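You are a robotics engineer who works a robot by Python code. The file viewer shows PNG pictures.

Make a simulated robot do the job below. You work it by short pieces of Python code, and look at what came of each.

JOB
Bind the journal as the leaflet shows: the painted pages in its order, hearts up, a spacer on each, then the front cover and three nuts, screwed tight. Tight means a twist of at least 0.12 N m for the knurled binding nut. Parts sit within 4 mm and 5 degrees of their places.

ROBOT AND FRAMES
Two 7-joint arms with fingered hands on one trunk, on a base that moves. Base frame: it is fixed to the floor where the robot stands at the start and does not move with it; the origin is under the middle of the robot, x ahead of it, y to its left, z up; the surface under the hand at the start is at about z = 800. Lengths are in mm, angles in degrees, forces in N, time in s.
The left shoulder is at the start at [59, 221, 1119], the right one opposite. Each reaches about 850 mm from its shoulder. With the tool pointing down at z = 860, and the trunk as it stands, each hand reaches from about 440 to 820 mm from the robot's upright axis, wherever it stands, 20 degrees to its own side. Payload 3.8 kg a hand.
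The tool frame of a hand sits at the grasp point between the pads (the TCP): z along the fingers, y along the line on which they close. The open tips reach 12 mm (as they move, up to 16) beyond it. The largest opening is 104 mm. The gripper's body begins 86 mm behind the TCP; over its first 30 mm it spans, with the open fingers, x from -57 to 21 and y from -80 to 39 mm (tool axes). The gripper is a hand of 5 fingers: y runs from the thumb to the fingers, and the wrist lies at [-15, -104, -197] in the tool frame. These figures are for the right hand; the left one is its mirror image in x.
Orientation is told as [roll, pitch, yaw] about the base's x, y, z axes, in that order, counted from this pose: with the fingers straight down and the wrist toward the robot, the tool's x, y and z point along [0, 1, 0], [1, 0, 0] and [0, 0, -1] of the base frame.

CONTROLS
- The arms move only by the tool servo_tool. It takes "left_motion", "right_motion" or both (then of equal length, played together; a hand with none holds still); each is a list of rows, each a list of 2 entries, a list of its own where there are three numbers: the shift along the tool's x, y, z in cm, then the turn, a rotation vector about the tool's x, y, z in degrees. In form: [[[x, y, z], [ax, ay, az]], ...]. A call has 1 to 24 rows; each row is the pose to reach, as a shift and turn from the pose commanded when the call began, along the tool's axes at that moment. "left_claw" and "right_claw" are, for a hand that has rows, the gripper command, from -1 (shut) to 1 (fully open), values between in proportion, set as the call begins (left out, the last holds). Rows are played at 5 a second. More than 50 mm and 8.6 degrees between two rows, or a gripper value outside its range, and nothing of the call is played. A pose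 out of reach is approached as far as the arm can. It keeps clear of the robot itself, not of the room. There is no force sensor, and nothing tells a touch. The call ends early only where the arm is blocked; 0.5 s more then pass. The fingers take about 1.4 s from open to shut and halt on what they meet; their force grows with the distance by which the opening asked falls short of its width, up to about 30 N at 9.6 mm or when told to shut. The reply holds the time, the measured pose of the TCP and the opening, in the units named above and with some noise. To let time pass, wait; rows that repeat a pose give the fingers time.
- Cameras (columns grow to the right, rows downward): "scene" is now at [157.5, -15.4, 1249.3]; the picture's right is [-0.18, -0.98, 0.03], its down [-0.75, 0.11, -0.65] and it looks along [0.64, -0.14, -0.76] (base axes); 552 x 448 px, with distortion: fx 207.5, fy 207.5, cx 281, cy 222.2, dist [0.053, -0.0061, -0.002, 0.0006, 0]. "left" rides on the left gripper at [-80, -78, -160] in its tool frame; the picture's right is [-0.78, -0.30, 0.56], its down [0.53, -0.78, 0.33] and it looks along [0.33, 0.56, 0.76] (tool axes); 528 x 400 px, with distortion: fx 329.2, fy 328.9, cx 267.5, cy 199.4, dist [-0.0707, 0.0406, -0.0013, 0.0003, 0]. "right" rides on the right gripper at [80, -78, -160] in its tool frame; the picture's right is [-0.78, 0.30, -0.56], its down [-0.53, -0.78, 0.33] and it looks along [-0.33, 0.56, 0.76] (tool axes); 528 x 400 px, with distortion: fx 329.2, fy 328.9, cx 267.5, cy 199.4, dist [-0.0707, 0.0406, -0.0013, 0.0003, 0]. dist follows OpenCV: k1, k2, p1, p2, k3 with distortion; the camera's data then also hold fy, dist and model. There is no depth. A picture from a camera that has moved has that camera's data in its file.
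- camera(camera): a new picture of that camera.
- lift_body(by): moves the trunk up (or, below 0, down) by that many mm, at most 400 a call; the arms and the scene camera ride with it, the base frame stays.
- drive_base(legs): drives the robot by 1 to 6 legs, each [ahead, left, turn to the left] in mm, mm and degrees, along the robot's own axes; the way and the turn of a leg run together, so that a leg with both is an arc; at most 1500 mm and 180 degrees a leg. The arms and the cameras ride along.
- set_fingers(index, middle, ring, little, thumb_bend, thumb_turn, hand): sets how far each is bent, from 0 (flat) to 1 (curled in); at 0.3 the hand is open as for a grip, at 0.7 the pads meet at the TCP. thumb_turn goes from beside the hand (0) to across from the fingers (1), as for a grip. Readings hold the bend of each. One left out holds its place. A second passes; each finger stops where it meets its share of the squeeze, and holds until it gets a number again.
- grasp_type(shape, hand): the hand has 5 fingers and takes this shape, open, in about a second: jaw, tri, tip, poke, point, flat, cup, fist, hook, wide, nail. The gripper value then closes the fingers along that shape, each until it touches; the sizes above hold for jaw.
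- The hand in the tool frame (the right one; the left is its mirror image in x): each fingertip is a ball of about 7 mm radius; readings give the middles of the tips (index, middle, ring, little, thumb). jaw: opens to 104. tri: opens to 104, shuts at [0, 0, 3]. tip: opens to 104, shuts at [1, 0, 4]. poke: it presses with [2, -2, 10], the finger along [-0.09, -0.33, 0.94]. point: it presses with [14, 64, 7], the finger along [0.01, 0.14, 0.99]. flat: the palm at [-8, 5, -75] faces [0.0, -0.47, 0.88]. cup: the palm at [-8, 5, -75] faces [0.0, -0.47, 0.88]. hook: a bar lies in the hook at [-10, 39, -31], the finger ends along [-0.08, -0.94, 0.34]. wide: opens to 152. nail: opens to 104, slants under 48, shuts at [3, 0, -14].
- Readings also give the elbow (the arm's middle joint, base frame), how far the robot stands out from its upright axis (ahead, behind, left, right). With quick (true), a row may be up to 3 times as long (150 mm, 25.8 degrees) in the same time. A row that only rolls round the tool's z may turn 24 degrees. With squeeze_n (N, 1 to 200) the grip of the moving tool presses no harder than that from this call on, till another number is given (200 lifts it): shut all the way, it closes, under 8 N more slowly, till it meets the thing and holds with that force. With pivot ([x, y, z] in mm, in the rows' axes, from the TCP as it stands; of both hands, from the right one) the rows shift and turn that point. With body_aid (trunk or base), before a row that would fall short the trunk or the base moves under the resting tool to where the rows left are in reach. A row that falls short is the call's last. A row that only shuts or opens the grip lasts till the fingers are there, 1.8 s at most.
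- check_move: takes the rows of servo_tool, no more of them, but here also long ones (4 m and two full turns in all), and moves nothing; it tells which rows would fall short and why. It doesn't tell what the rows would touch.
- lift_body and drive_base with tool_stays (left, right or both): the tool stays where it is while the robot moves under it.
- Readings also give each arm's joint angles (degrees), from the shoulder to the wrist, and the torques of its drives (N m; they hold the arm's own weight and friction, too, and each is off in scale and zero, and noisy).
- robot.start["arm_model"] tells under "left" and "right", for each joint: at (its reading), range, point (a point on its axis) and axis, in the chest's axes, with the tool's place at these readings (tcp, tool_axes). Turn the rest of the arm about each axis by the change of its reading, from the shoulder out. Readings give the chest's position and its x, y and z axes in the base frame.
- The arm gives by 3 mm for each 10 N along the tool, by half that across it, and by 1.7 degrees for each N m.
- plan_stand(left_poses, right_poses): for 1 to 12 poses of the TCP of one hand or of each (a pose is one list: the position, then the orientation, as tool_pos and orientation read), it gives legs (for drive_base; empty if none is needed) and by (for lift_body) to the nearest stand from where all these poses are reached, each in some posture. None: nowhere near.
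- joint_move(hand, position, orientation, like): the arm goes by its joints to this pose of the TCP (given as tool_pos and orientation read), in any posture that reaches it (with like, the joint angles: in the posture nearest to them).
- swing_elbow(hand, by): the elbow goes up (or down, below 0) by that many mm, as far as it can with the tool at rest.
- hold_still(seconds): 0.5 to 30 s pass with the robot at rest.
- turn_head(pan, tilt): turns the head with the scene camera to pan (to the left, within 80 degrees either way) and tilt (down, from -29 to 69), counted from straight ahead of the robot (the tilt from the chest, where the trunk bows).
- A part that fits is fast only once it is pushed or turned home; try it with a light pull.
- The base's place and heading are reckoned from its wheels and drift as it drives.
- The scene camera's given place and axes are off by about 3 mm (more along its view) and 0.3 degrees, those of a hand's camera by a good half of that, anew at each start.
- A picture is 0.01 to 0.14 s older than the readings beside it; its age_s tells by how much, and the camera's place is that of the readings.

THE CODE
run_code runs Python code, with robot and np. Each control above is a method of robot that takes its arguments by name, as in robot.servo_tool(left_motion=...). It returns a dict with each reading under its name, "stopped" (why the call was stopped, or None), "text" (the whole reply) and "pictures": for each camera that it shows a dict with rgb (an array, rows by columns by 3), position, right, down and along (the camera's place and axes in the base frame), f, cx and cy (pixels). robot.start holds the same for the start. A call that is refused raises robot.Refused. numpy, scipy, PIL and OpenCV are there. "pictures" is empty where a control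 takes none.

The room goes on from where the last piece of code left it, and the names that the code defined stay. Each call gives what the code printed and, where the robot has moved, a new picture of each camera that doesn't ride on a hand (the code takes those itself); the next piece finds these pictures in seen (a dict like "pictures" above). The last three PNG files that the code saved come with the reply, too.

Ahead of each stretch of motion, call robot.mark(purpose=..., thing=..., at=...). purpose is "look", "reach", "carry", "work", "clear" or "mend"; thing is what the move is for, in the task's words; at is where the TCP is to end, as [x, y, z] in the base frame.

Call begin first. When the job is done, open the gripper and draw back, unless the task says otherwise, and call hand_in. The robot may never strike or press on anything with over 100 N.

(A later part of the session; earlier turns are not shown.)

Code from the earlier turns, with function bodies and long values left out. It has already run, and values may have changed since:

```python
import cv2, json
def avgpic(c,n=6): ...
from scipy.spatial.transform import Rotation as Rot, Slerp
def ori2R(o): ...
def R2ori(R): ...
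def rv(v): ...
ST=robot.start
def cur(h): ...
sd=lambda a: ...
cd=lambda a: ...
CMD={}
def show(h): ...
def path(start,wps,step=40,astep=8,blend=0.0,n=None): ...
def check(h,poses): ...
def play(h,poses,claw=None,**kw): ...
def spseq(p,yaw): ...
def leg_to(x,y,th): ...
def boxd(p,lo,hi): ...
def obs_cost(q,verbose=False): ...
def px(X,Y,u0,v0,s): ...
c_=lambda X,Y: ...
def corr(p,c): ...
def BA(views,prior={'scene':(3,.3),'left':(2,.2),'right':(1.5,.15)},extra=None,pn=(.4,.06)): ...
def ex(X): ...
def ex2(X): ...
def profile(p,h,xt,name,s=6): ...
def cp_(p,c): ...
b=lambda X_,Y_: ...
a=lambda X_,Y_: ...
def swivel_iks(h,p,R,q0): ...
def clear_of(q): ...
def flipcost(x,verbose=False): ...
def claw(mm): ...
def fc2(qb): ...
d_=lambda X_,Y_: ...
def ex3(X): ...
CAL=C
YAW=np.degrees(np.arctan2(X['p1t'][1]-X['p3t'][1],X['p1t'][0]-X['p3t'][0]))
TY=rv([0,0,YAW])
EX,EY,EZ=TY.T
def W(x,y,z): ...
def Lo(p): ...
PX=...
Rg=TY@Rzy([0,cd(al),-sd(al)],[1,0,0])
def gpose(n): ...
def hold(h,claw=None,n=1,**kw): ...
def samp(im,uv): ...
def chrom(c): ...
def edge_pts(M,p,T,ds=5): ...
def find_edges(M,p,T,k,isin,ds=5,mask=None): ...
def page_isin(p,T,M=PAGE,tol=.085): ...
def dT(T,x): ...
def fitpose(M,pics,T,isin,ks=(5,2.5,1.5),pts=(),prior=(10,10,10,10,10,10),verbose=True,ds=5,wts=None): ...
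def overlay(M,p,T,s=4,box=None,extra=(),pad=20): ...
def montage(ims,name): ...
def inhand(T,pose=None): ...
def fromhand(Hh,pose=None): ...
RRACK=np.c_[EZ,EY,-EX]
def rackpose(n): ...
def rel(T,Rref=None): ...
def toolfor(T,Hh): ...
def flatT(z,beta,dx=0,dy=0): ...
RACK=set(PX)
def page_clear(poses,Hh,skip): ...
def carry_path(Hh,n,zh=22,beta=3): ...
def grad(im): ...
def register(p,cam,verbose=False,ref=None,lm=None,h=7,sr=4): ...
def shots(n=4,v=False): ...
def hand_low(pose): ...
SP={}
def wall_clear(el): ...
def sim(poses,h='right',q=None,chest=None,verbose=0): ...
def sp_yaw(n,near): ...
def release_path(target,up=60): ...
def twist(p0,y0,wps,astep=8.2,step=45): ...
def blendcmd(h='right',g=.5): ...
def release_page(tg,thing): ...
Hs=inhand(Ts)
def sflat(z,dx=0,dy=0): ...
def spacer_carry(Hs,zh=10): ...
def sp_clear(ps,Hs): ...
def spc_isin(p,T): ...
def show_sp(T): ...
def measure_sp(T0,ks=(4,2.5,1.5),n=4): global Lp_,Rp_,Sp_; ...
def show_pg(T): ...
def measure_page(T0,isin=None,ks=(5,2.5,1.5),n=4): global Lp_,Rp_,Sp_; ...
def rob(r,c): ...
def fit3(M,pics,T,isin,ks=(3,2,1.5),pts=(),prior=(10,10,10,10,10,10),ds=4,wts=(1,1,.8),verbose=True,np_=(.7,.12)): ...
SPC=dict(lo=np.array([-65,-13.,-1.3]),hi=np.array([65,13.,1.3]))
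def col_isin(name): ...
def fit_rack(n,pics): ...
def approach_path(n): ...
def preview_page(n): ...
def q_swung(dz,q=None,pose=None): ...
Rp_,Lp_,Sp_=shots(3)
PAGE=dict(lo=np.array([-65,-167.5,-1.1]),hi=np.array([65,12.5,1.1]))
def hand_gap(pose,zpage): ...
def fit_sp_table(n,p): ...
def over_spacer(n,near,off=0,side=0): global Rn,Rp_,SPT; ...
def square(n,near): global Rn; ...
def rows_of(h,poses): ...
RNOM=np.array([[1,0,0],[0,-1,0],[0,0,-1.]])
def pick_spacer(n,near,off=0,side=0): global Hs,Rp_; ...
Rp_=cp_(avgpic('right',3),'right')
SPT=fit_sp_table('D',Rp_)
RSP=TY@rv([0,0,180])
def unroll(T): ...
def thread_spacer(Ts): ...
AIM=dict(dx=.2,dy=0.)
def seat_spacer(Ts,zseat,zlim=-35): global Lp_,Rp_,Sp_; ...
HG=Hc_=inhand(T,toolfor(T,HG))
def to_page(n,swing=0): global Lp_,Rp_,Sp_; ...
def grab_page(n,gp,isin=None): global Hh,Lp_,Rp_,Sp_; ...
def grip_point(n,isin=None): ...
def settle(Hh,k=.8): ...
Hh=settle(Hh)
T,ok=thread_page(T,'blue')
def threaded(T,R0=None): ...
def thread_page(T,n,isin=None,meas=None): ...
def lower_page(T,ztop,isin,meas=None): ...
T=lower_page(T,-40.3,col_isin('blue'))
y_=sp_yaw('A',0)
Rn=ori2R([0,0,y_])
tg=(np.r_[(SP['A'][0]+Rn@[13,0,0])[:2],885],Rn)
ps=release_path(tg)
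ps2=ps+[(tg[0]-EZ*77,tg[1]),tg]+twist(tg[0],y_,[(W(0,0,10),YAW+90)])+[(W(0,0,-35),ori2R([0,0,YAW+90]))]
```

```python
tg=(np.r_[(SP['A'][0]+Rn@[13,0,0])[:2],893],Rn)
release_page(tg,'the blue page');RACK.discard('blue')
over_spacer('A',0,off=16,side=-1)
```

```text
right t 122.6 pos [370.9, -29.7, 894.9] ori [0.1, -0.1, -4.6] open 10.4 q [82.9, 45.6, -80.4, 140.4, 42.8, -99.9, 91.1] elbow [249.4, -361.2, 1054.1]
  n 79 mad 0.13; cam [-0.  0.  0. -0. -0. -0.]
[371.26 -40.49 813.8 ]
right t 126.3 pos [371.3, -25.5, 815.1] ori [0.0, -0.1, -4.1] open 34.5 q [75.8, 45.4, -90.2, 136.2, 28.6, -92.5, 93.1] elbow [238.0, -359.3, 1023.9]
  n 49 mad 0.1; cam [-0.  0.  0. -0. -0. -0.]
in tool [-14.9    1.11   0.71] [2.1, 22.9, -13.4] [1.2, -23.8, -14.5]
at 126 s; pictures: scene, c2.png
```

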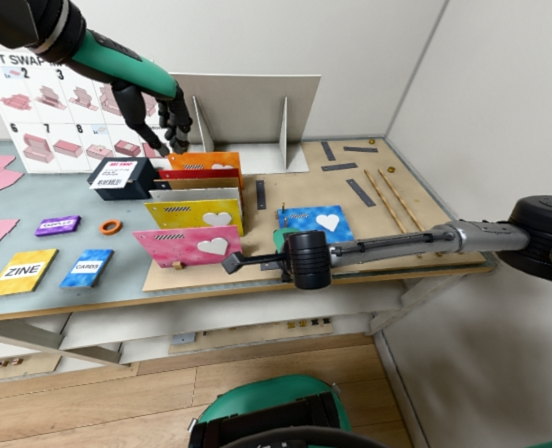

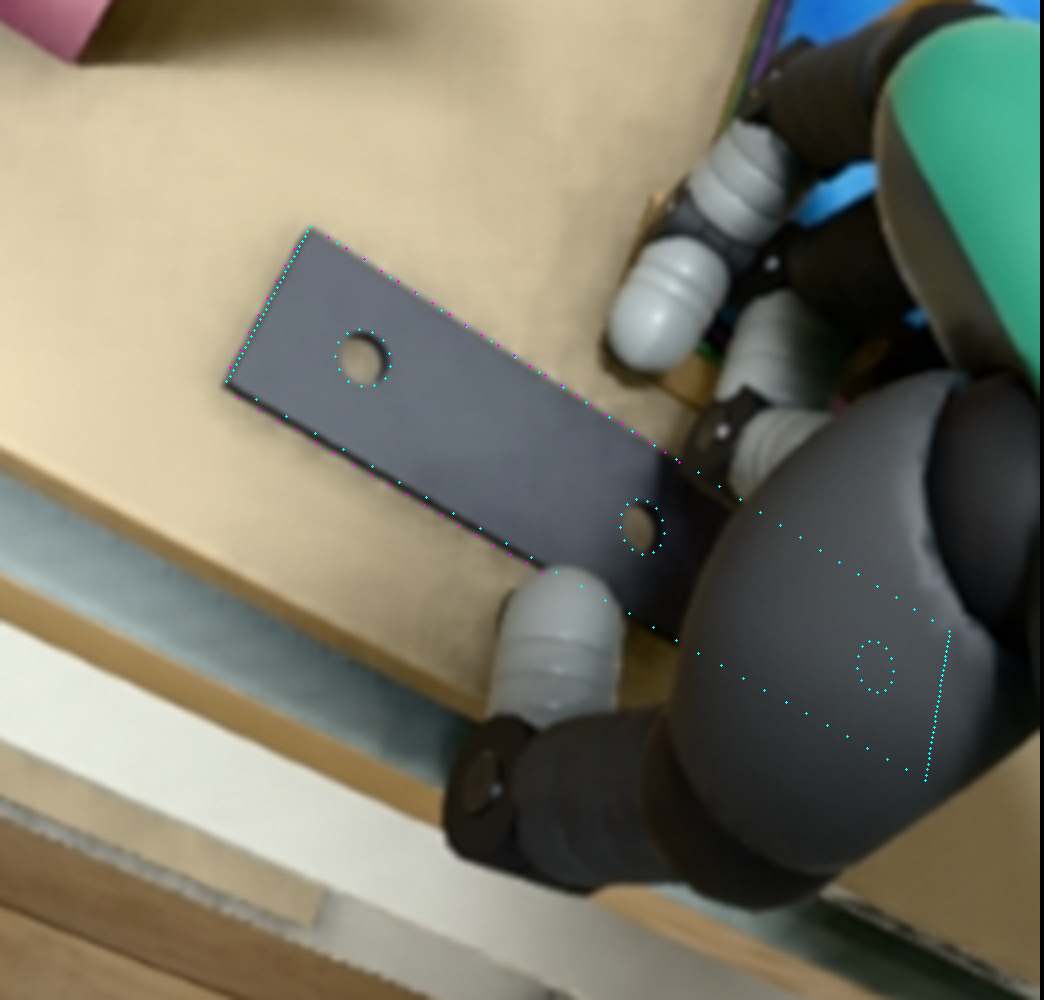

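```python
ok=pick_spacer('A',0,off=16,side=-1.3)
def settle_sp(Hs,pitch=5.5,off=0):
    v=np.degrees(Rot.from_matrix(RNOM.T@Hs[1]).as_rotvec());R=RNOM@rv([0,pitch,v[2]]);c=np.array([off,0,0.]);return (Hs[0]+Hs[1]@c-R@c,R)
if ok:
    p0,R_=CMD['right'];ps=spacer_carry(Hs,zh=13);print(len(ps),sp_clear(ps,Hs),min(hand_low(p) for p in ps[3:]),R2ori(ps[-1][1]),check('right',ps));sim(ps)
    for p in ps[:7]: print(Lo(p[0]).round(),R2ori(p[1]).round())
```

```text
zc 808.9926669850701
[372.2 -25.9 809.6] [7.28, 2.72, 6.3, 2.27, -0.5, -0.18, 0.2]
open 19.9
right t 130.5 pos [373.0, -28.2, 830.5] ori [0.0, 0.0, -4.1] open 3.7 q [76.7, 45.8, -87.9, 137.2, 31.2, -94.0, 92.1] elbow [239.7, -361.3, 1027.6]
  n 9 mad 0.42; cam [ 0. -0.  0.  0.  0. -0.]
held [-10.3   -5.77  -6.27] [  0.02   2.6  -11.14]
at 131 s; pictures: scene, c2.png
```

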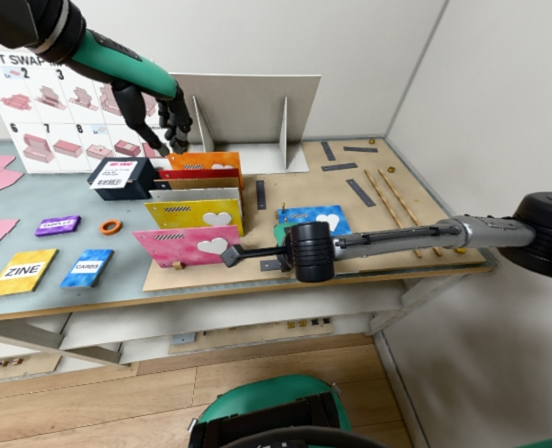

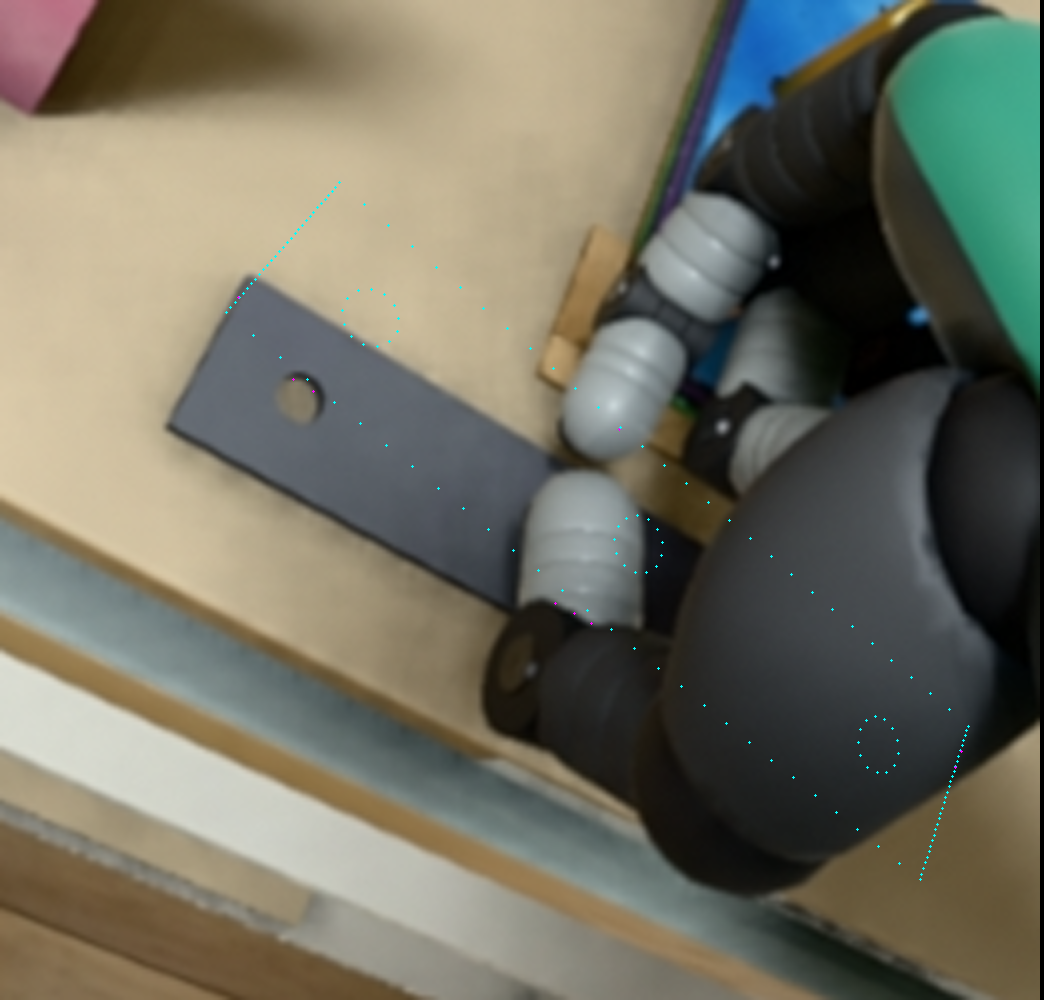

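```python
def fit_sp_table(n,p):
    return fit3(SPC,[p],(np.r_[SP[n][0][:2],813.0],SP[n][1]),spc_isin,ks=(8,4,2,1.5),prior=(8,8,.3,.01,.01,5),ds=3,np_=(.01,.001))
SP['A']=fit_sp_table('A',Rp_);print(SP['A'][0],np.degrees(Rot.from_matrix(SP['A'][1]).as_rotvec()))
def pick_spacer(n,near,off=0,side=0,zt=806.3):
    global Rp_,Hs
    square(n,near)
    h=inhand(SPT)[0];ft=np.array(ST['right_fingertips']);mid=(ft[0]+ft[4])/2
    zc=zt+.5*np.clip(CMD['right'][0][2]-cur('right')[0][2],-2,2)
    pg=CMD['right'][0]+Rn@np.array([h[0]-2+off,h[1]-mid[1]+side,0]);pg[2]=zc;print('zc',zc)
    play('right',[(pg+EZ*4,Rn),(pg,Rn)]);print(cur('right')[0],ST['right_joint torques'])
    play('right',[(pg,Rn)],claw=-1,squeeze_n=5);print('open',ST['right_opening'],cur('right')[0],ST['right_fingertips'][0],ST['right_fingertips'][4])
    if ST['right_opening']<12: print('missed');return False
    robot.mark(purpose='carry',thing='a spacer',at=W(0,0,-35).tolist())
    play('right',[(pg+EZ*k,Rn) for k in(8,16,24)]);show('right');blendcmd()
    Rp_=cp_(avgpic('right',3),'right')
    T=fit3(SPC,[Rp_],fromhand((np.array([2-off,-1.5,-6.]),RNOM)),spc_isin,ks=(10,5,2.5,1.5),prior=(4,3,1.5,1,5,3),ds=3,np_=(.01,.001));Hs=inhand(T)
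    print('held',Hs[0],np.degrees(Rot.from_matrix(RNOM.T@Hs[1]).as_rotvec()));montage([overlay(SPC,Rp_,T,4,box=(120,140,380,390))],'c2.png');return ST['right_opening']>15
robot.mark(purpose='mend',thing='a spacer',at=np.r_[SP['A'][0][:2],808].tolist())
Rn=ori2R([0,0,sp_yaw('A',0)]);pg=SP['A'][0]+Rn@np.array([-2+14,-1,0])
play('right',[(np.r_[pg[:2],z],Rn) for z in (828,825,822,820,818,816)],claw=claw(33),squeeze_n=200);show('right')
Rp_=cp_(avgpic('right',3),'right');SPT=fit_sp_table('A',Rp_);print(inhand(SPT)[0])
if 30.5<ST['right_opening']<36:
    ok=pick_spacer('A',0,off=14,side=-1,zt=805.5);print(ok)
```

```text
n 53 mad 0.18; cam [-0.  0.  0. -0. -0. -0.]
[370.37 -40.6  813.18] [-0.    0.   86.31]
right t 132.8 pos [370.8, -27.0, 817.4] ori [0.0, -0.2, -3.7] open 32.2 q [75.1, 46.1, -89.5, 136.9, 28.4, -92.5, 92.3] elbow [235.3, -364.0, 1020.8]
  n 52 mad 0.14; cam [-0.  0.  0. -0. -0. -0.]
[-14.26   0.79   4.23]
zc 804.8
[371.  -28.7 809.8] [6.36, 2.78, 5.25, 1.2, 0.03, -0.31, 0.04]
open 21.2 [369.7 -28.  809. ] [3.3, 17.0, -14.2] [3.3, -19.0, -15.2]
right t 136.0 pos [370.5, -30.4, 830.6] ori [0.1, 0.0, -3.6] open 19.2 q [76.9, 46.7, -88.5, 138.0, 30.9, -93.3, 92.1] elbow [237.5, -366.0, 1031.2]
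  n 51 mad 0.24; cam [ 0. -0. -0.  0.  0. -0.]
held [-11.39  -0.55  -3.88] [ 1.64  7.82 -5.83]
True
at 136 s; pictures: scene, c2.png
```

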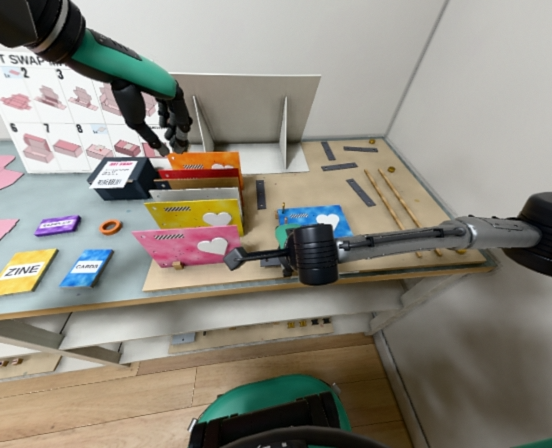

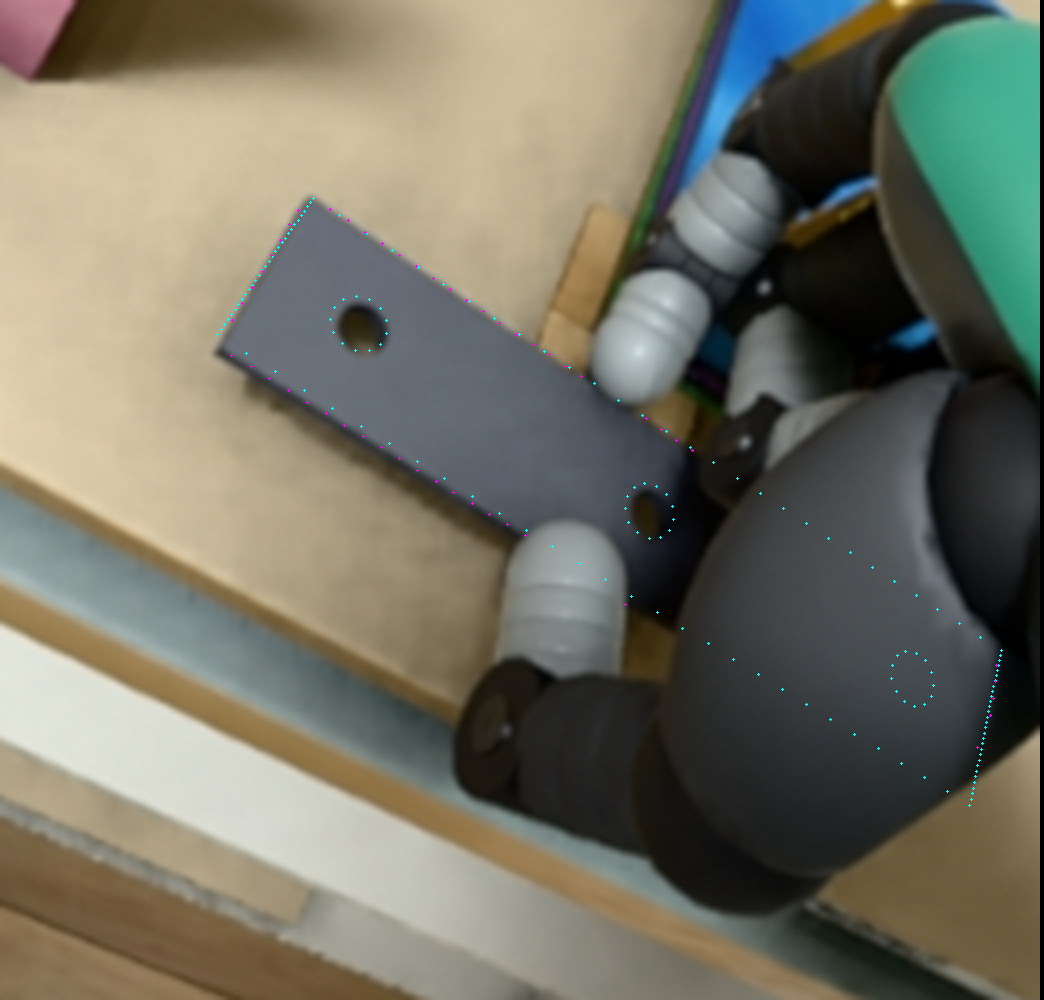

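```python
MSK=np.zeros((400,528),np.uint8);cv2.fillPoly(MSK,[np.array([(290,0),(528,0),(528,400),(225,400),(225,315),(242,268),(275,262),(280,285),(290,285)])],1)
_fe=find_edges
def find_edges(M,p,T,k,isin,ds=5,mask=None):
    return _fe(M,p,T,k,isin,ds,MSK if (p.get('cam')=='right' and M is SPC) else None)
def cp_(p,c): q=corr(p,CAL[c]);q['cam']=c;return q
Rp_,Lp_,Sp_=shots(3)
T=fit3(SPC,[Rp_,Lp_],fromhand((np.array([-12,-.5,-5.]),RNOM)),spc_isin,ks=(8,4,2.5,1.5),prior=(4,3,2,1,5,3),ds=3);Hs=inhand(T)
print('held',Hs[0],np.degrees(Rot.from_matrix(RNOM.T@Hs[1]).as_rotvec()));montage([overlay(SPC,Rp_,T,4,box=(150,160,330,320)),overlay(SPC,Lp_,T,4,box=(440,30,528,190))],'c2.png')
ps=spacer_carry(Hs,zh=14);print(len(ps),sp_clear(ps,Hs),R2ori(ps[-1][1]),check('right',ps));sim(ps)
for p in ps[:8]: print(Lo(p[0]).round(),R2ori(p[1]).round())
```

```text
n 41 mad 0.16;  n 56 mad 0.14; cam [-0.4  0.4 -0.5 -0.  -0.   0. ]
held [-10.64  -2.12  -4.48] [ 1.03  1.18 -2.  ]
12 13.999999999999773 [ 1.16 -1.05 87.71] every row is in reach
sim: wall 56 err 0.0 min|j6| 53.0 margin [84. 74. 61.  5. 57. 28. 89.] end [ 84.  51. -78. 101. 107. -64. -45.] [ 229. -383. 1066.]
[-89.  14. -12.] [ 0. -0.  4.]
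[-80.  12.  11.] [ 0. -0. 12.]
[-72.  11.  21.] [ 0. -0. 19.]
[-66.  10.  22.] [ 0. -0. 27.]
[-59.   9.  22.] [ 0. -0. 34.]
[-52.   8.  22.] [ 1. -1. 42.]
[-45.   7.  22.] [ 1. -1. 50.]
[-39.   6.  22.] [ 1. -1. 57.]
at 136 s; pictures: scene, c2.png
```

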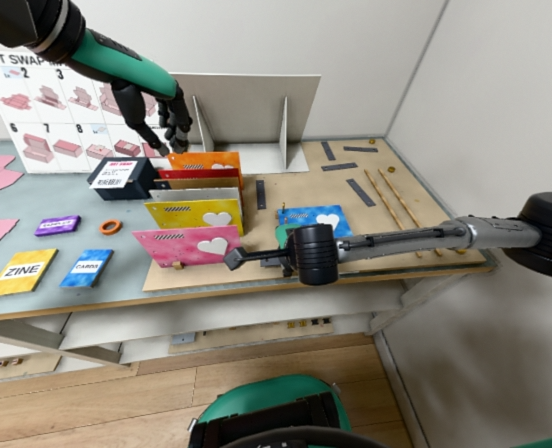

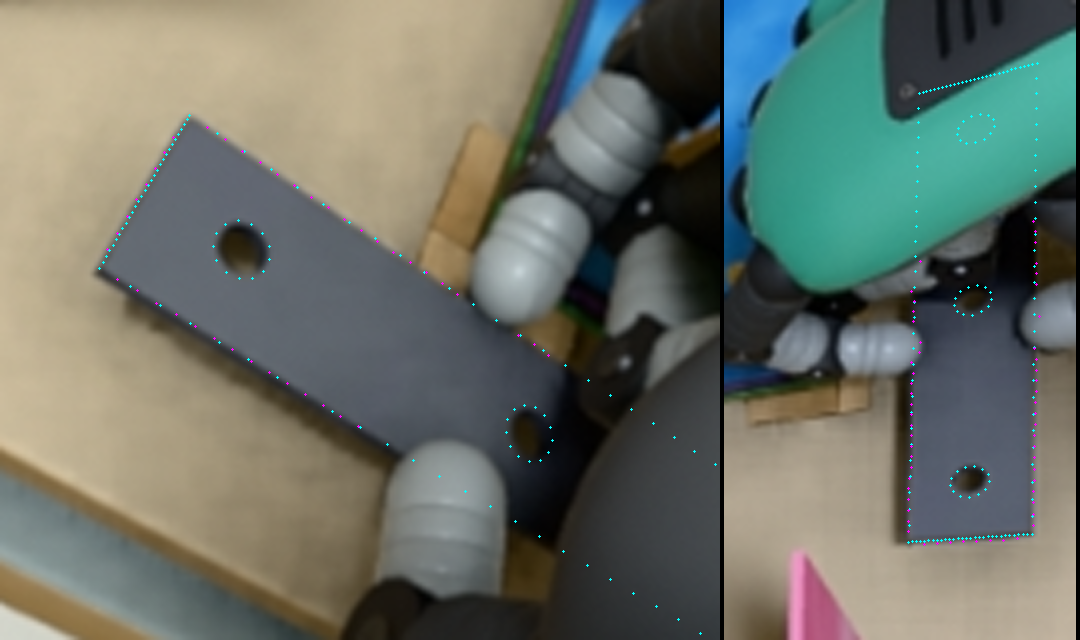

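```python
def thread_spacer(Ts):
    l,a_=rel(Ts,RSP);Hc=inhand(unroll(Ts),CMD['right'])
    play('right',[toolfor(sflat(z,**AIM),Hc) for z in (max(l[2]-2,8),7,4.5)])
    Ts=measure_sp(fromhand(Hc,CMD['right']));l,a_=rel(Ts,RSP)
    if max(abs(l[0]),abs(l[1]))>2.2 or abs(a_[2])>1.2 or abs(a_[1])>2: print('not threading');return Ts,False
    Hc=inhand(unroll(Ts),CMD['right']);play('right',[toolfor(sflat(z,**AIM),Hc) for z in (l[2]-1.5,.5,-3)])
    Ts=measure_sp(fromhand(Hc,CMD['right']),ks=(7,4,2,1.5));l,a_=rel(Ts,RSP)
    if not threaded(Ts,RSP) and 0.6<np.hypot(l[0]-AIM['dx'],l[1]-AIM['dy'])<3:
        p0,R_=CMD['right'];d=TY@np.array([AIM['dx']-l[0],AIM['dy']-l[1],0])*.9;print('nudge',d)
        play('right',[(p0+d,R_),(p0+d-EZ*1.5,R_)]);Ts=measure_sp(Ts,ks=(7,4,2,1.5))
    return Ts,threaded(Ts,RSP)
play('right',ps);show('right');blendcmd()
Ts=measure_sp(fromhand(Hs),ks=(7,4,2,1.5))
Ts,ok=thread_spacer(Ts);print(ok,ST['right_orientation'])
```

```text
right t 139.0 pos [455.7, -49.8, 876.4] ori [1.0, -1.1, 87.5] open 19.4 q [83.7, 51.5, -77.2, 102.1, 106.7, -63.7, -44.6] elbow [231.6, -383.9, 1066.3]
  n 42 mad 0.05;  n 67 mad 0.15;  n 38 mad 0.19; cam [-1.1  0.2 -0.5 -0.  -0.1  0. ]
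spacer (array([-1.54,  1.55, 16.98]), array([-0.62, -0.43,  0.48]))
  n 41 mad 0.06;  n 65 mad 0.21;  n 42 mad 0.29; cam [-0.5 -0.  -0.5  0.  -0.  -0. ]
spacer (array([ 0.88, -0.06,  3.16]), array([-0.49, -0.57,  2.  ]))
not threading
False [0.8, -1.1, 87.1]
at 140 s; pictures: scene, c1.png
```

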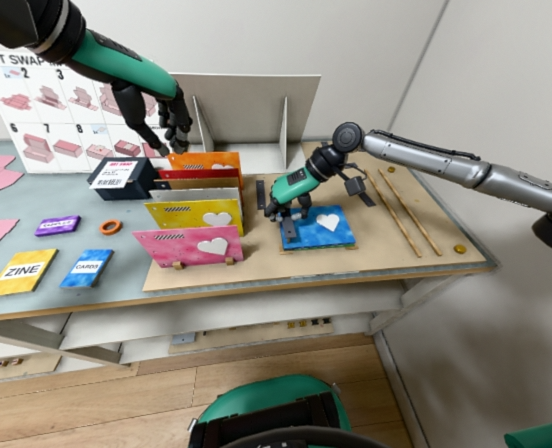

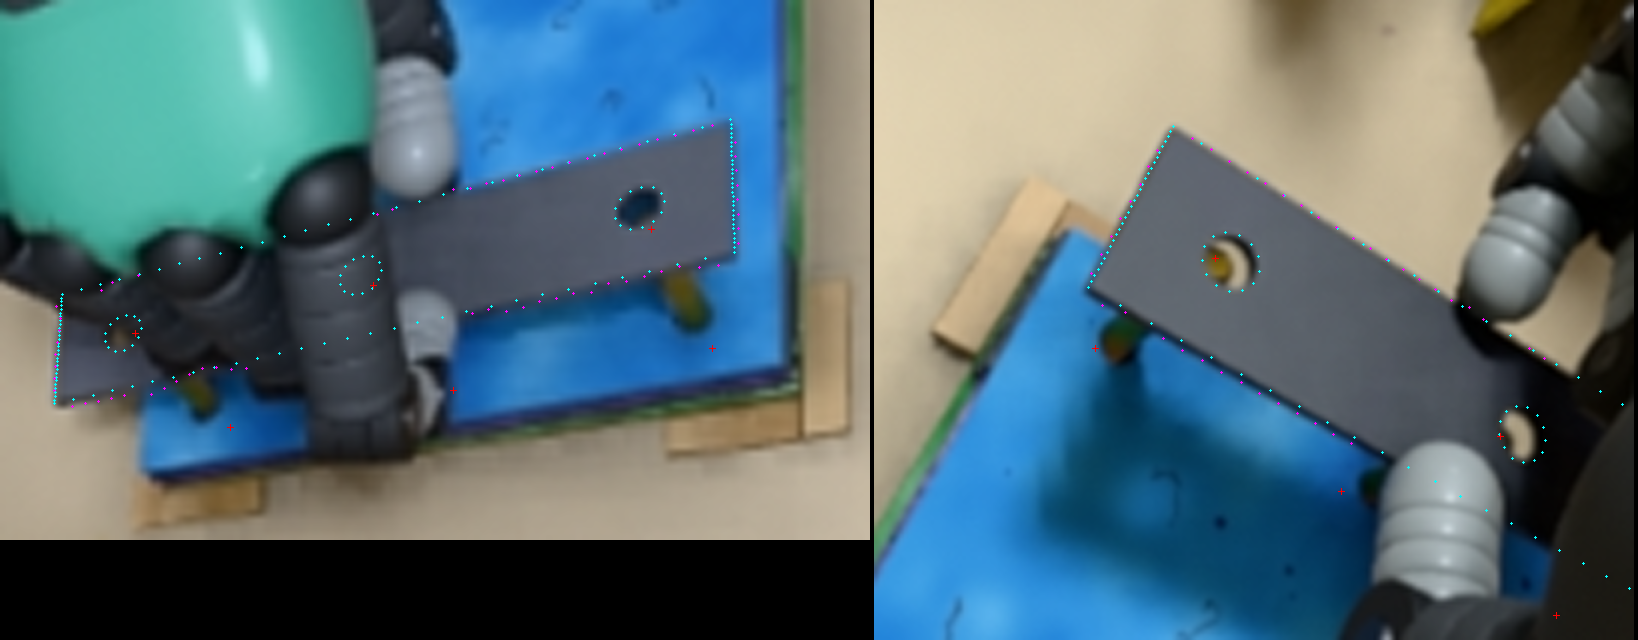

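```python
def finish_thread_sp(Ts):
    l,a_=rel(Ts,RSP);Hc=inhand(unroll(Ts),CMD['right']);play('right',[toolfor(sflat(z,**AIM),Hc) for z in (max(l[2]-1,2.8),.5,-3)])
    Ts=measure_sp(fromhand(Hc,CMD['right']),ks=(7,4,2,1.5));l,a_=rel(Ts,RSP)
    if not threaded(Ts,RSP) and 0.6<np.hypot(l[0]-AIM['dx'],l[1]-AIM['dy'])<3:
        p0,R_=CMD['right'];d=TY@np.array([AIM['dx']-l[0],AIM['dy']-l[1],0])*.9;print('nudge',d)
        play('right',[(p0+d,R_),(p0+d-EZ*1.5,R_)]);Ts=measure_sp(Ts,ks=(7,4,2,1.5))
    return Ts,threaded(Ts,RSP)
Hc=inhand(unroll(Ts),CMD['right']);play('right',[toolfor(sflat(3.3,**AIM),Hc)])
Ts=measure_sp(fromhand(Hc,CMD['right']));l,a_=rel(Ts,RSP)
if max(abs(l[0]),abs(l[1]))<2 and abs(a_[2])<1:
    Ts,ok=finish_thread_sp(Ts);print(ok)
```

```text
n 43 mad 0.09;  n 67 mad 0.26;  n 45 mad 0.15; cam [-0.4  0.1 -0.6  0.  -0.  -0. ]
spacer (array([-0.33,  0.24,  4.12]), array([-0.23, -0.25, -0.04]))
  n 44 mad 0.16;  n 64 mad 0.22;  n 46 mad 0.28; cam [ 0.1  0.2 -0.7  0.   0.  -0. ]
spacer (array([ 0.97, -1.01, -4.5 ]), array([ 4.6 ,  0.15, -0.31]))
True
at 142 s; pictures: scene, c1.png
```

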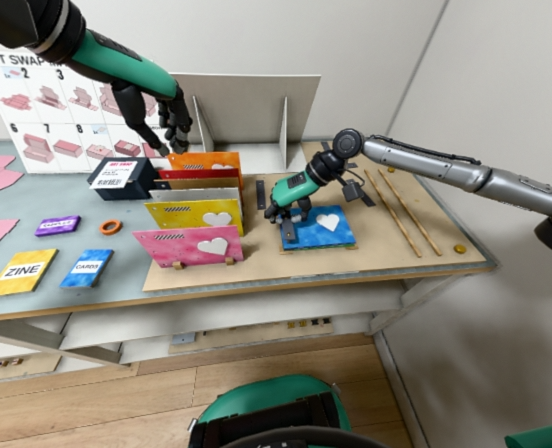

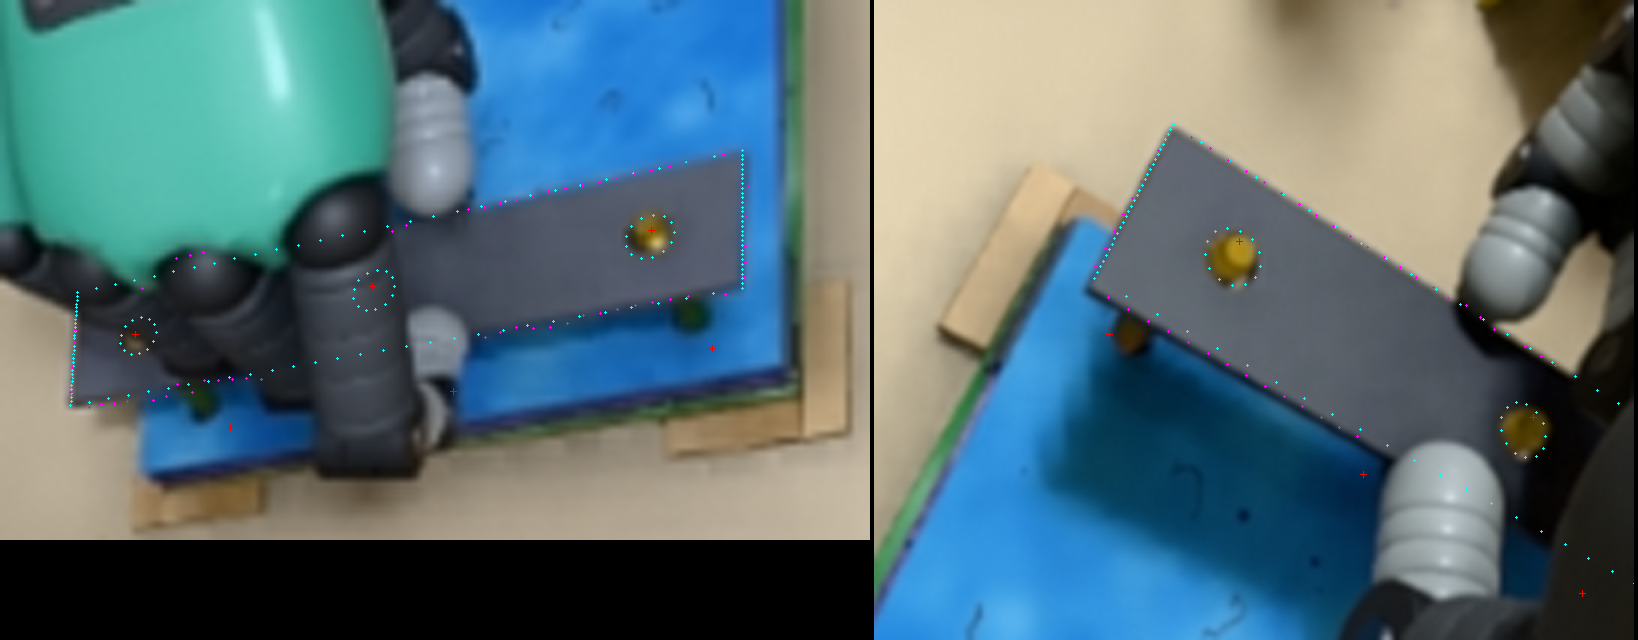

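```python
Ts=seat_spacer(Ts,-36.5,zlim=-25)
c=fit_rack('white',[Rp_,Lp_,Sp_])
ps=preview_page('white')
for dz in(-40,-70,-100): print(dz);sim(ps,q=q_swung(dz))
```

```text
cmd/meas [ -9.86   1.41 -29.84] [-10.59   1.55 -27.31]
right t 145.8 pos [456.0, -49.2, 895.8] ori [-0.2, -1.0, 85.2] open 36.4 q [84.6, 52.7, -76.2, 104.4, 104.9, -63.3, -40.7] elbow [225.7, -386.4, 1073.3]
  n 44 mad 0.11;  n 75 mad 0.31;  n 72 mad 0.28; cam [-0.8 -0.6 -0.2  0.1 -0.1  0. ]
seated (array([ -0.46,   0.06, -34.88]), array([-1.11, -0.71,  0.13]))
  n 29 mad 0.06;  n 59 mad 0.07;  n 67 mad 0.14; cam [-0.6  0.3  0.3 -0.1 -0.1 -0. ]
white grip point [ 27.43 122.53  57.55] [-0.05  0.54  0.05]
16 17 [13.1 25.1 44.4] every row is in reach
sim: wall 45 err 0.0 min|j6| 14.0 margin [86. 74. 60. 24. 48. 54. 64.] end [ 64.  52. -68. 119.  37. -28. 108.] [ 203. -386. 1010.]
sim: wall 4 err 0.0 min|j6| 14.0 margin [84. 64. 60. 22. 35. 16. 64.] end [ 84.  50. -81.  56. 129. -99.  77.] [ 233. -381. 1067.]
-40
sim: wall 5 err 0.0 min|j6| 20.0 margin [96. 65. 86. 22. 48. 11. 78.] end [  74.   48.  -61.   56.  116. -104.   80.] [ 230. -374. 1038.]
-70
sim: wall 10 err 0.0 min|j6| 28.0 margin [96. 62. 99. 22. 56.  7. 89.] end [  68.   45.  -48.   56.  108. -108.   82.] [ 230. -366. 1020.]
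-100
sim: wall 48 err 0.0 min|j6| 45.0 margin [ 85.  51. 108.  22.  63.   4.  89.] end [  65.   42.  -39.   56.  101. -111.   83.] [ 231. -358. 1007.]
at 146 s; pictures: scene, c1.png
```

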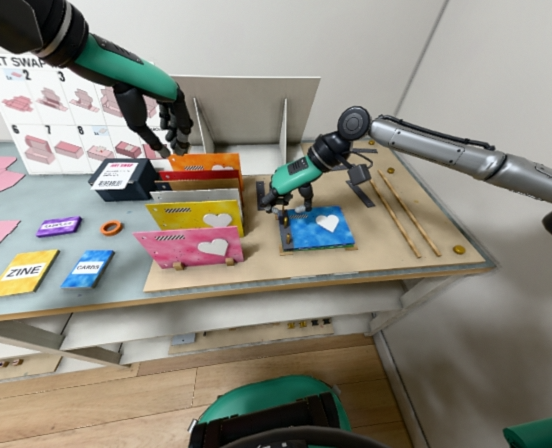

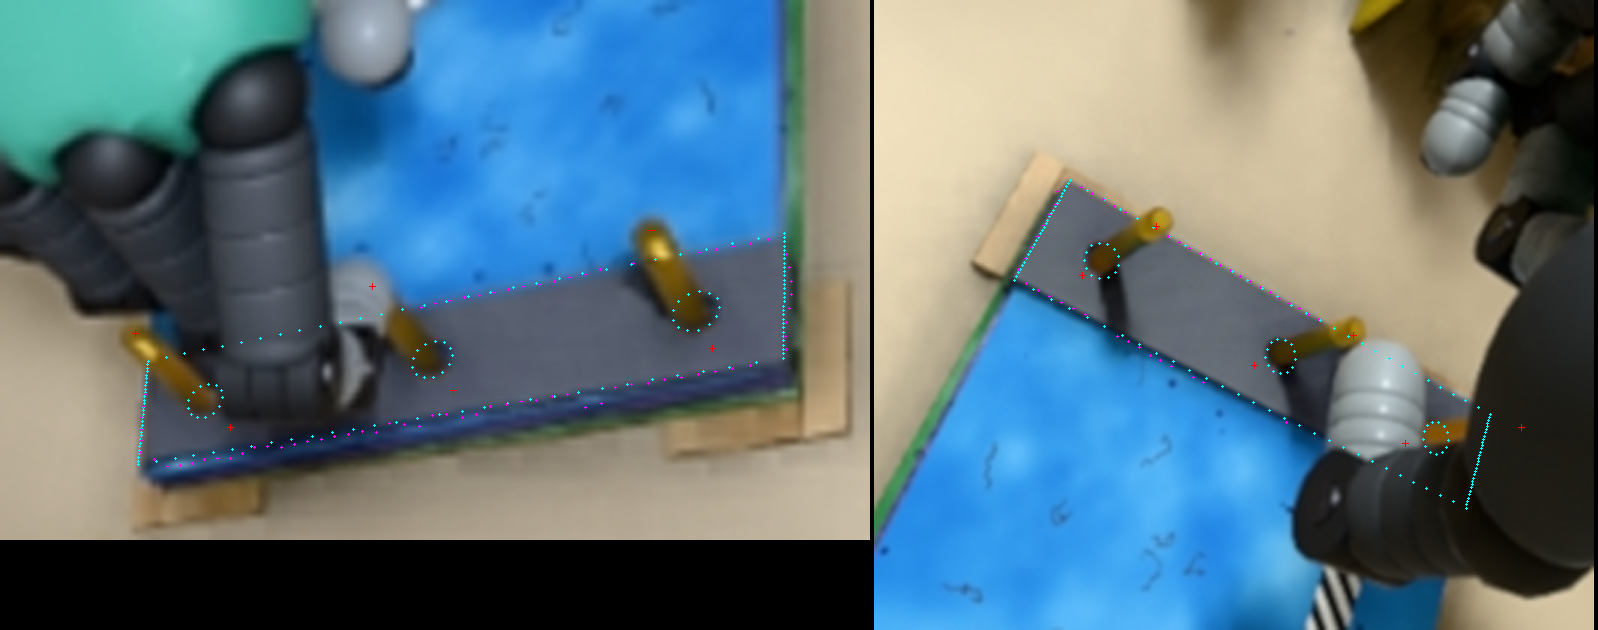

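```python
PX['white']=27.4
c=to_page('white',-105)
gp=grip_point('white')
```

```text
sim: wall 99 err 0.0 min|j6| 43.0 margin [ 95.  60. 108.  24.  73.  34. 105.] end [ 29.  37. -27. 120.  53. -44.  67.] [ 136. -338.  898.]
right t 151.3 pos [501.7, 23.6, 941.1] ori [64.6, 0.1, -4.4] open 13.2 q [28.6, 36.1, -25.7, 119.3, 52.9, -44.8, 66.4] elbow [135.5, -335.3, 895.7]
  n 27 mad 0.15;  n 60 mad 0.11;  n 68 mad 0.09; cam [ 0.2  0.3 -0.2 -0.1 -0.  -0.1]
white grip point [ 27.37 122.5   57.54] [-0.14  0.39  0.06]
  n 30 mad 0.13; cam [ 0.  0.  0. -0.  0. -0.]
grip point in tool [ 3.54 -1.12 48.86]
at 151 s; pictures: scene, right.png, c2.png
```

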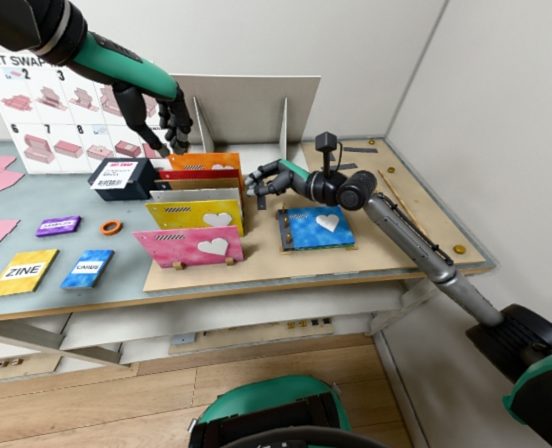

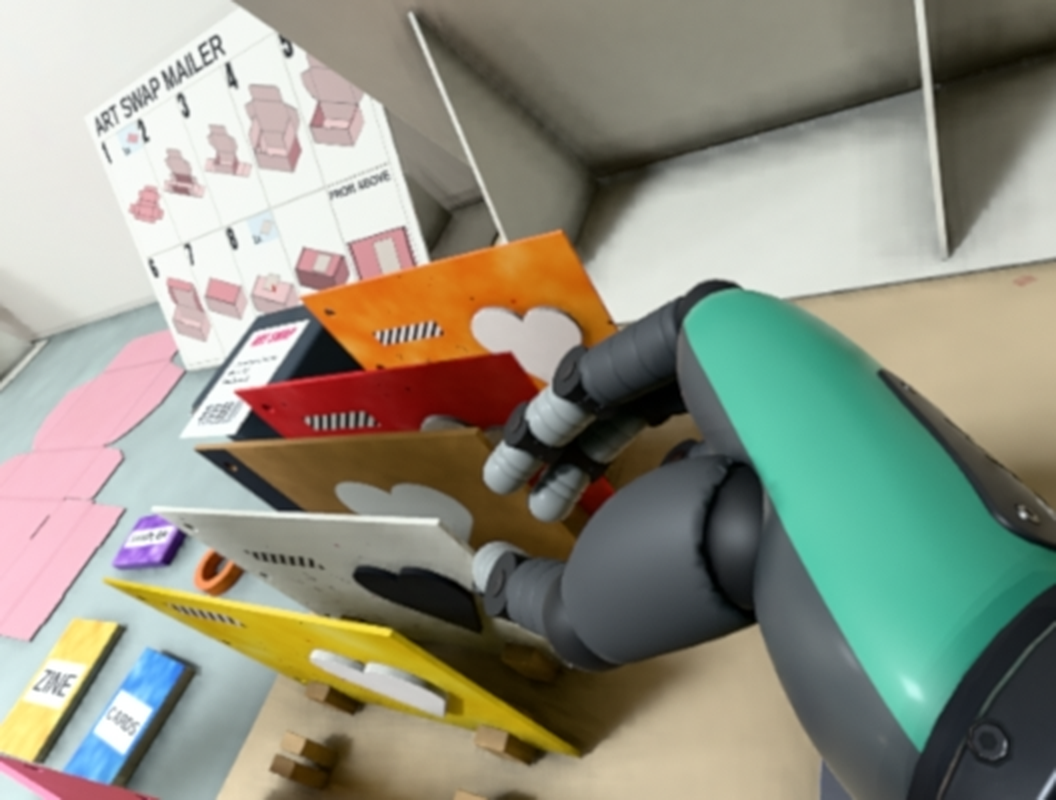

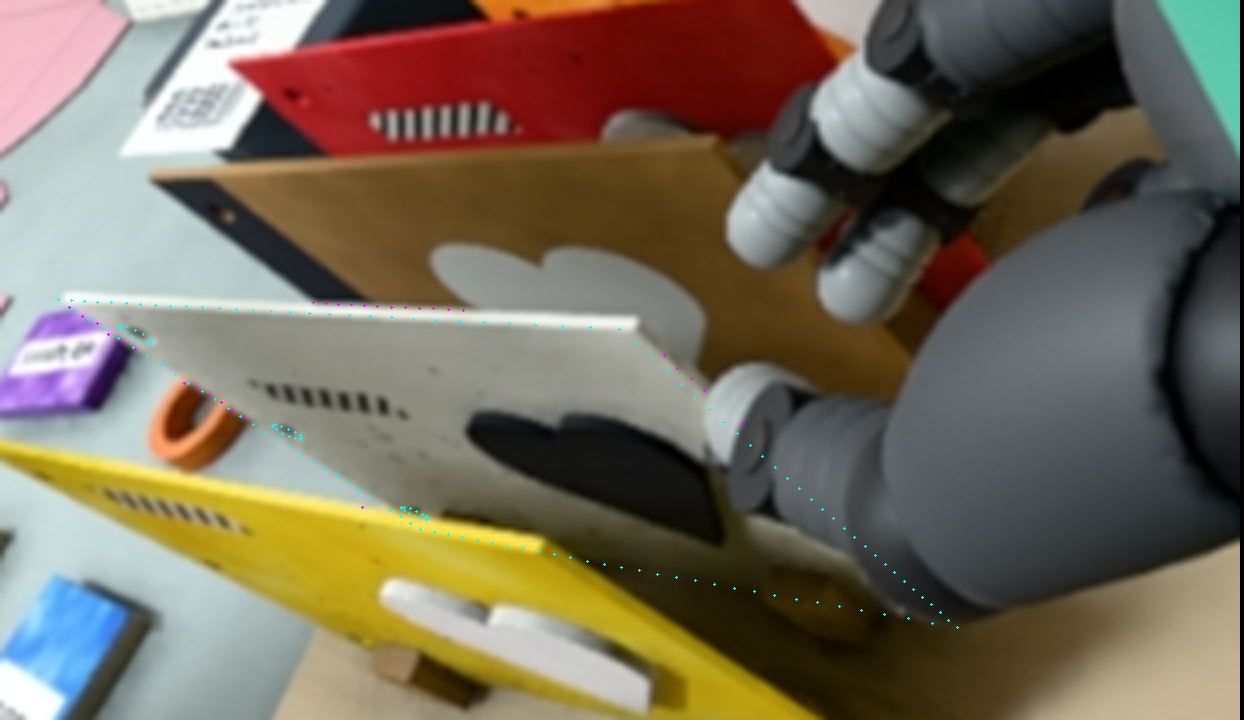

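```python
_ci=col_isin
def col_isin(name):
    if name=='white':
        def g(p,T):
            def f(pr): c=chrom(pr);return (np.linalg.norm(c-c.mean(-1,keepdims=True),axis=1)<.047)&(pr.sum(1)>300)
            return f
        return g
    return _ci(name)
gp=np.array([2.5,-1.1,48.8])
T=grab_page('white',gp)
Hh=settle(Hh);ps=carry_path(Hh,'white',zh=17);print(page_clear(ps,Hh,'white'),check('right',ps));sim(ps);
```

```text
g [ 27.98 121.64  59.36] [ 27.9 120.1  58.3]
[ 26.68 119.96  58.69]
[[7.0, 4.2, 4.8], [-9.5, 5.9, 3.4], [-25.1, -7.5, -57.4], [-35.7, -8.1, -63.2], [0.2, -5.9, 1.9]]
right t 154.3 pos [505.0, 65.0, 955.8] ori [64.8, 0.2, -4.4] open 0.2 q [32.4, 28.6, -29.2, 119.0, 44.2, -49.8, 71.6] elbow [156.3, -301.4, 886.1]
  n 36 mad 0.14; cam [ 0.  0. -0. -0.  0. -0.]
in hand vs HG [13.19 -1.73  2.03] [ 1.6  -3.23 -2.92] (array([ 18.48, 279.47,  53.19]), array([ 5.19, -4.59, -2.15]))
[16.9 20.  33. ] every row is in reach
sim: wall 47 err 0.0 min|j6| 47.0 margin [ 85.  58. 103.  22.  61.   2.  92.] end [  68.   42.  -44.   52.  103. -113.   79.] [ 238. -356. 1015.]
at 154 s; pictures: scene, c2.png
```

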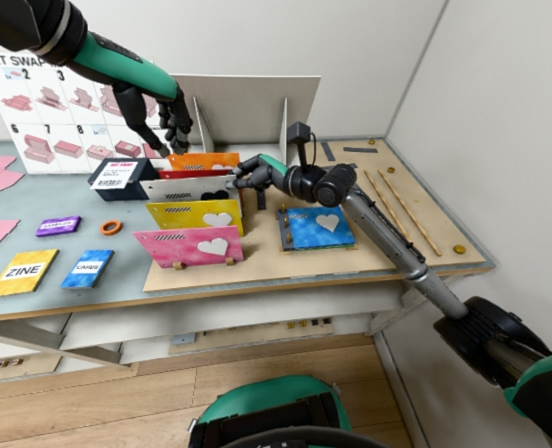

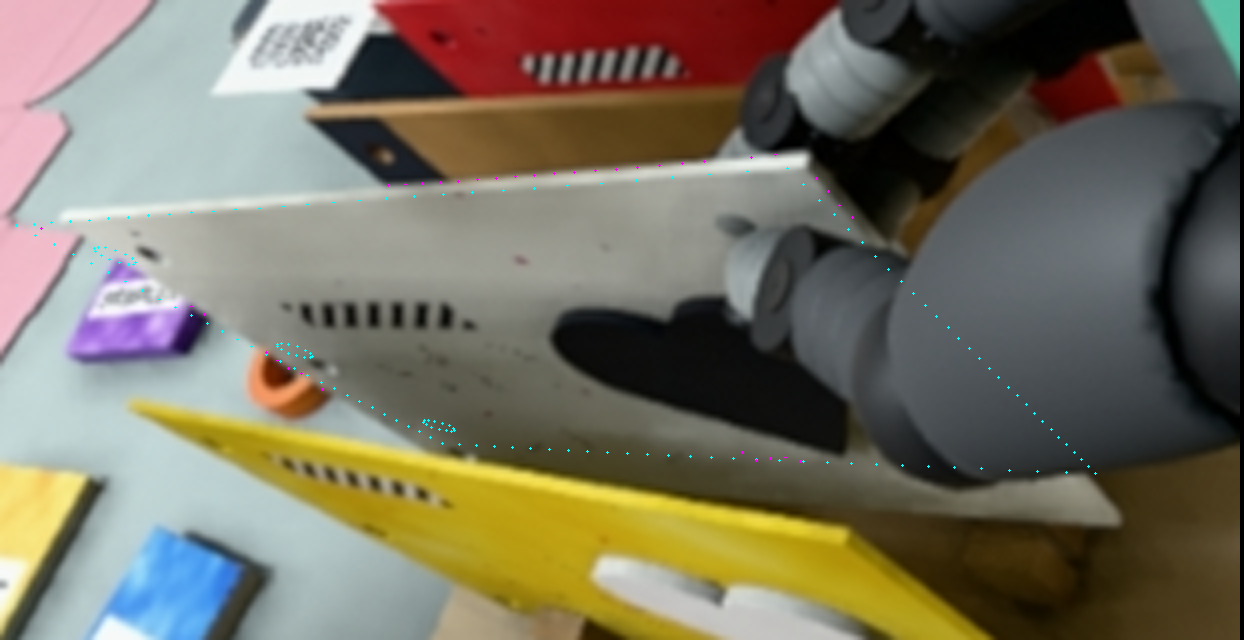

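```python
q_=lambda X_,Y_:np.array(px(X_,Y_,60,200,4))
pts=[(0,(65,12.5,0),q_(60,216)),(0,(65,-167.5,0),q_(808,160)),(0,(-65,-167.5,0),q_(1121,523)),(0,(50,0,1),q_(150,254)),(0,(0,0,1),q_(324,366)),(0,(-50,0,1),q_(463,454))]
T=fit3(PAGE,[Rp_],fromhand(HG),col_isin('white'),ks=(0,),pts=pts,prior=(6,4,10,4,3,3),np_=(.01,.001));Hh=inhand(T)
print('in hand vs HG',Hh[0]-HG[0],np.degrees(Rot.from_matrix(HG[1].T@Hh[1]).as_rotvec()),rel(T,RRACK))
Hh=settle(Hh,.5);ps=carry_path(Hh,'white',zh=17);pc=page_clear(ps,Hh,'white');t=check('right',ps);print(pc,t);sim(ps)
if pc.min()>10 and 'every' in t:
    play('right',ps);show('right');blendcmd()
    T=measure_page(fromhand(Hh),col_isin('white'),ks=(8,4,2,1.5))
```

```text
cam [ 0.  0.  0. -0.  0. -0.]
in hand vs HG [ 6.23 -2.48  0.33] [ 0.35  1.47 -1.17] (array([ 17.7 , 274.97,  47.61]), array([ 3.89,  0.05, -0.27]))
[15.9 22.3 38.5] every row is in reach
sim: wall 47 err 0.0 min|j6| 47.0 margin [ 85.  58. 108.  22.  63.   4.  91.] end [  65.   43.  -39.   56.  101. -111.   81.] [ 231. -359. 1006.]
right t 158.2 pos [498.5, -211.5, 889.9] ori [-32.6, 83.3, -101.5] open 0.2 q [65.0, 43.5, -40.4, 56.1, 102.2, -110.8, 80.7] elbow [230.6, -362.9, 1010.1]
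  n 119 mad 0.12;  n 57 mad 0.09;  n 146 mad 0.13; cam [ 1.1 -0.1 -0.3  0.   0.1 -0. ]
page (array([-3.13, -2.43, 16.49]), array([-3.12,  2.03,  0.85]))
at 158 s; pictures: scene, c1.png
```

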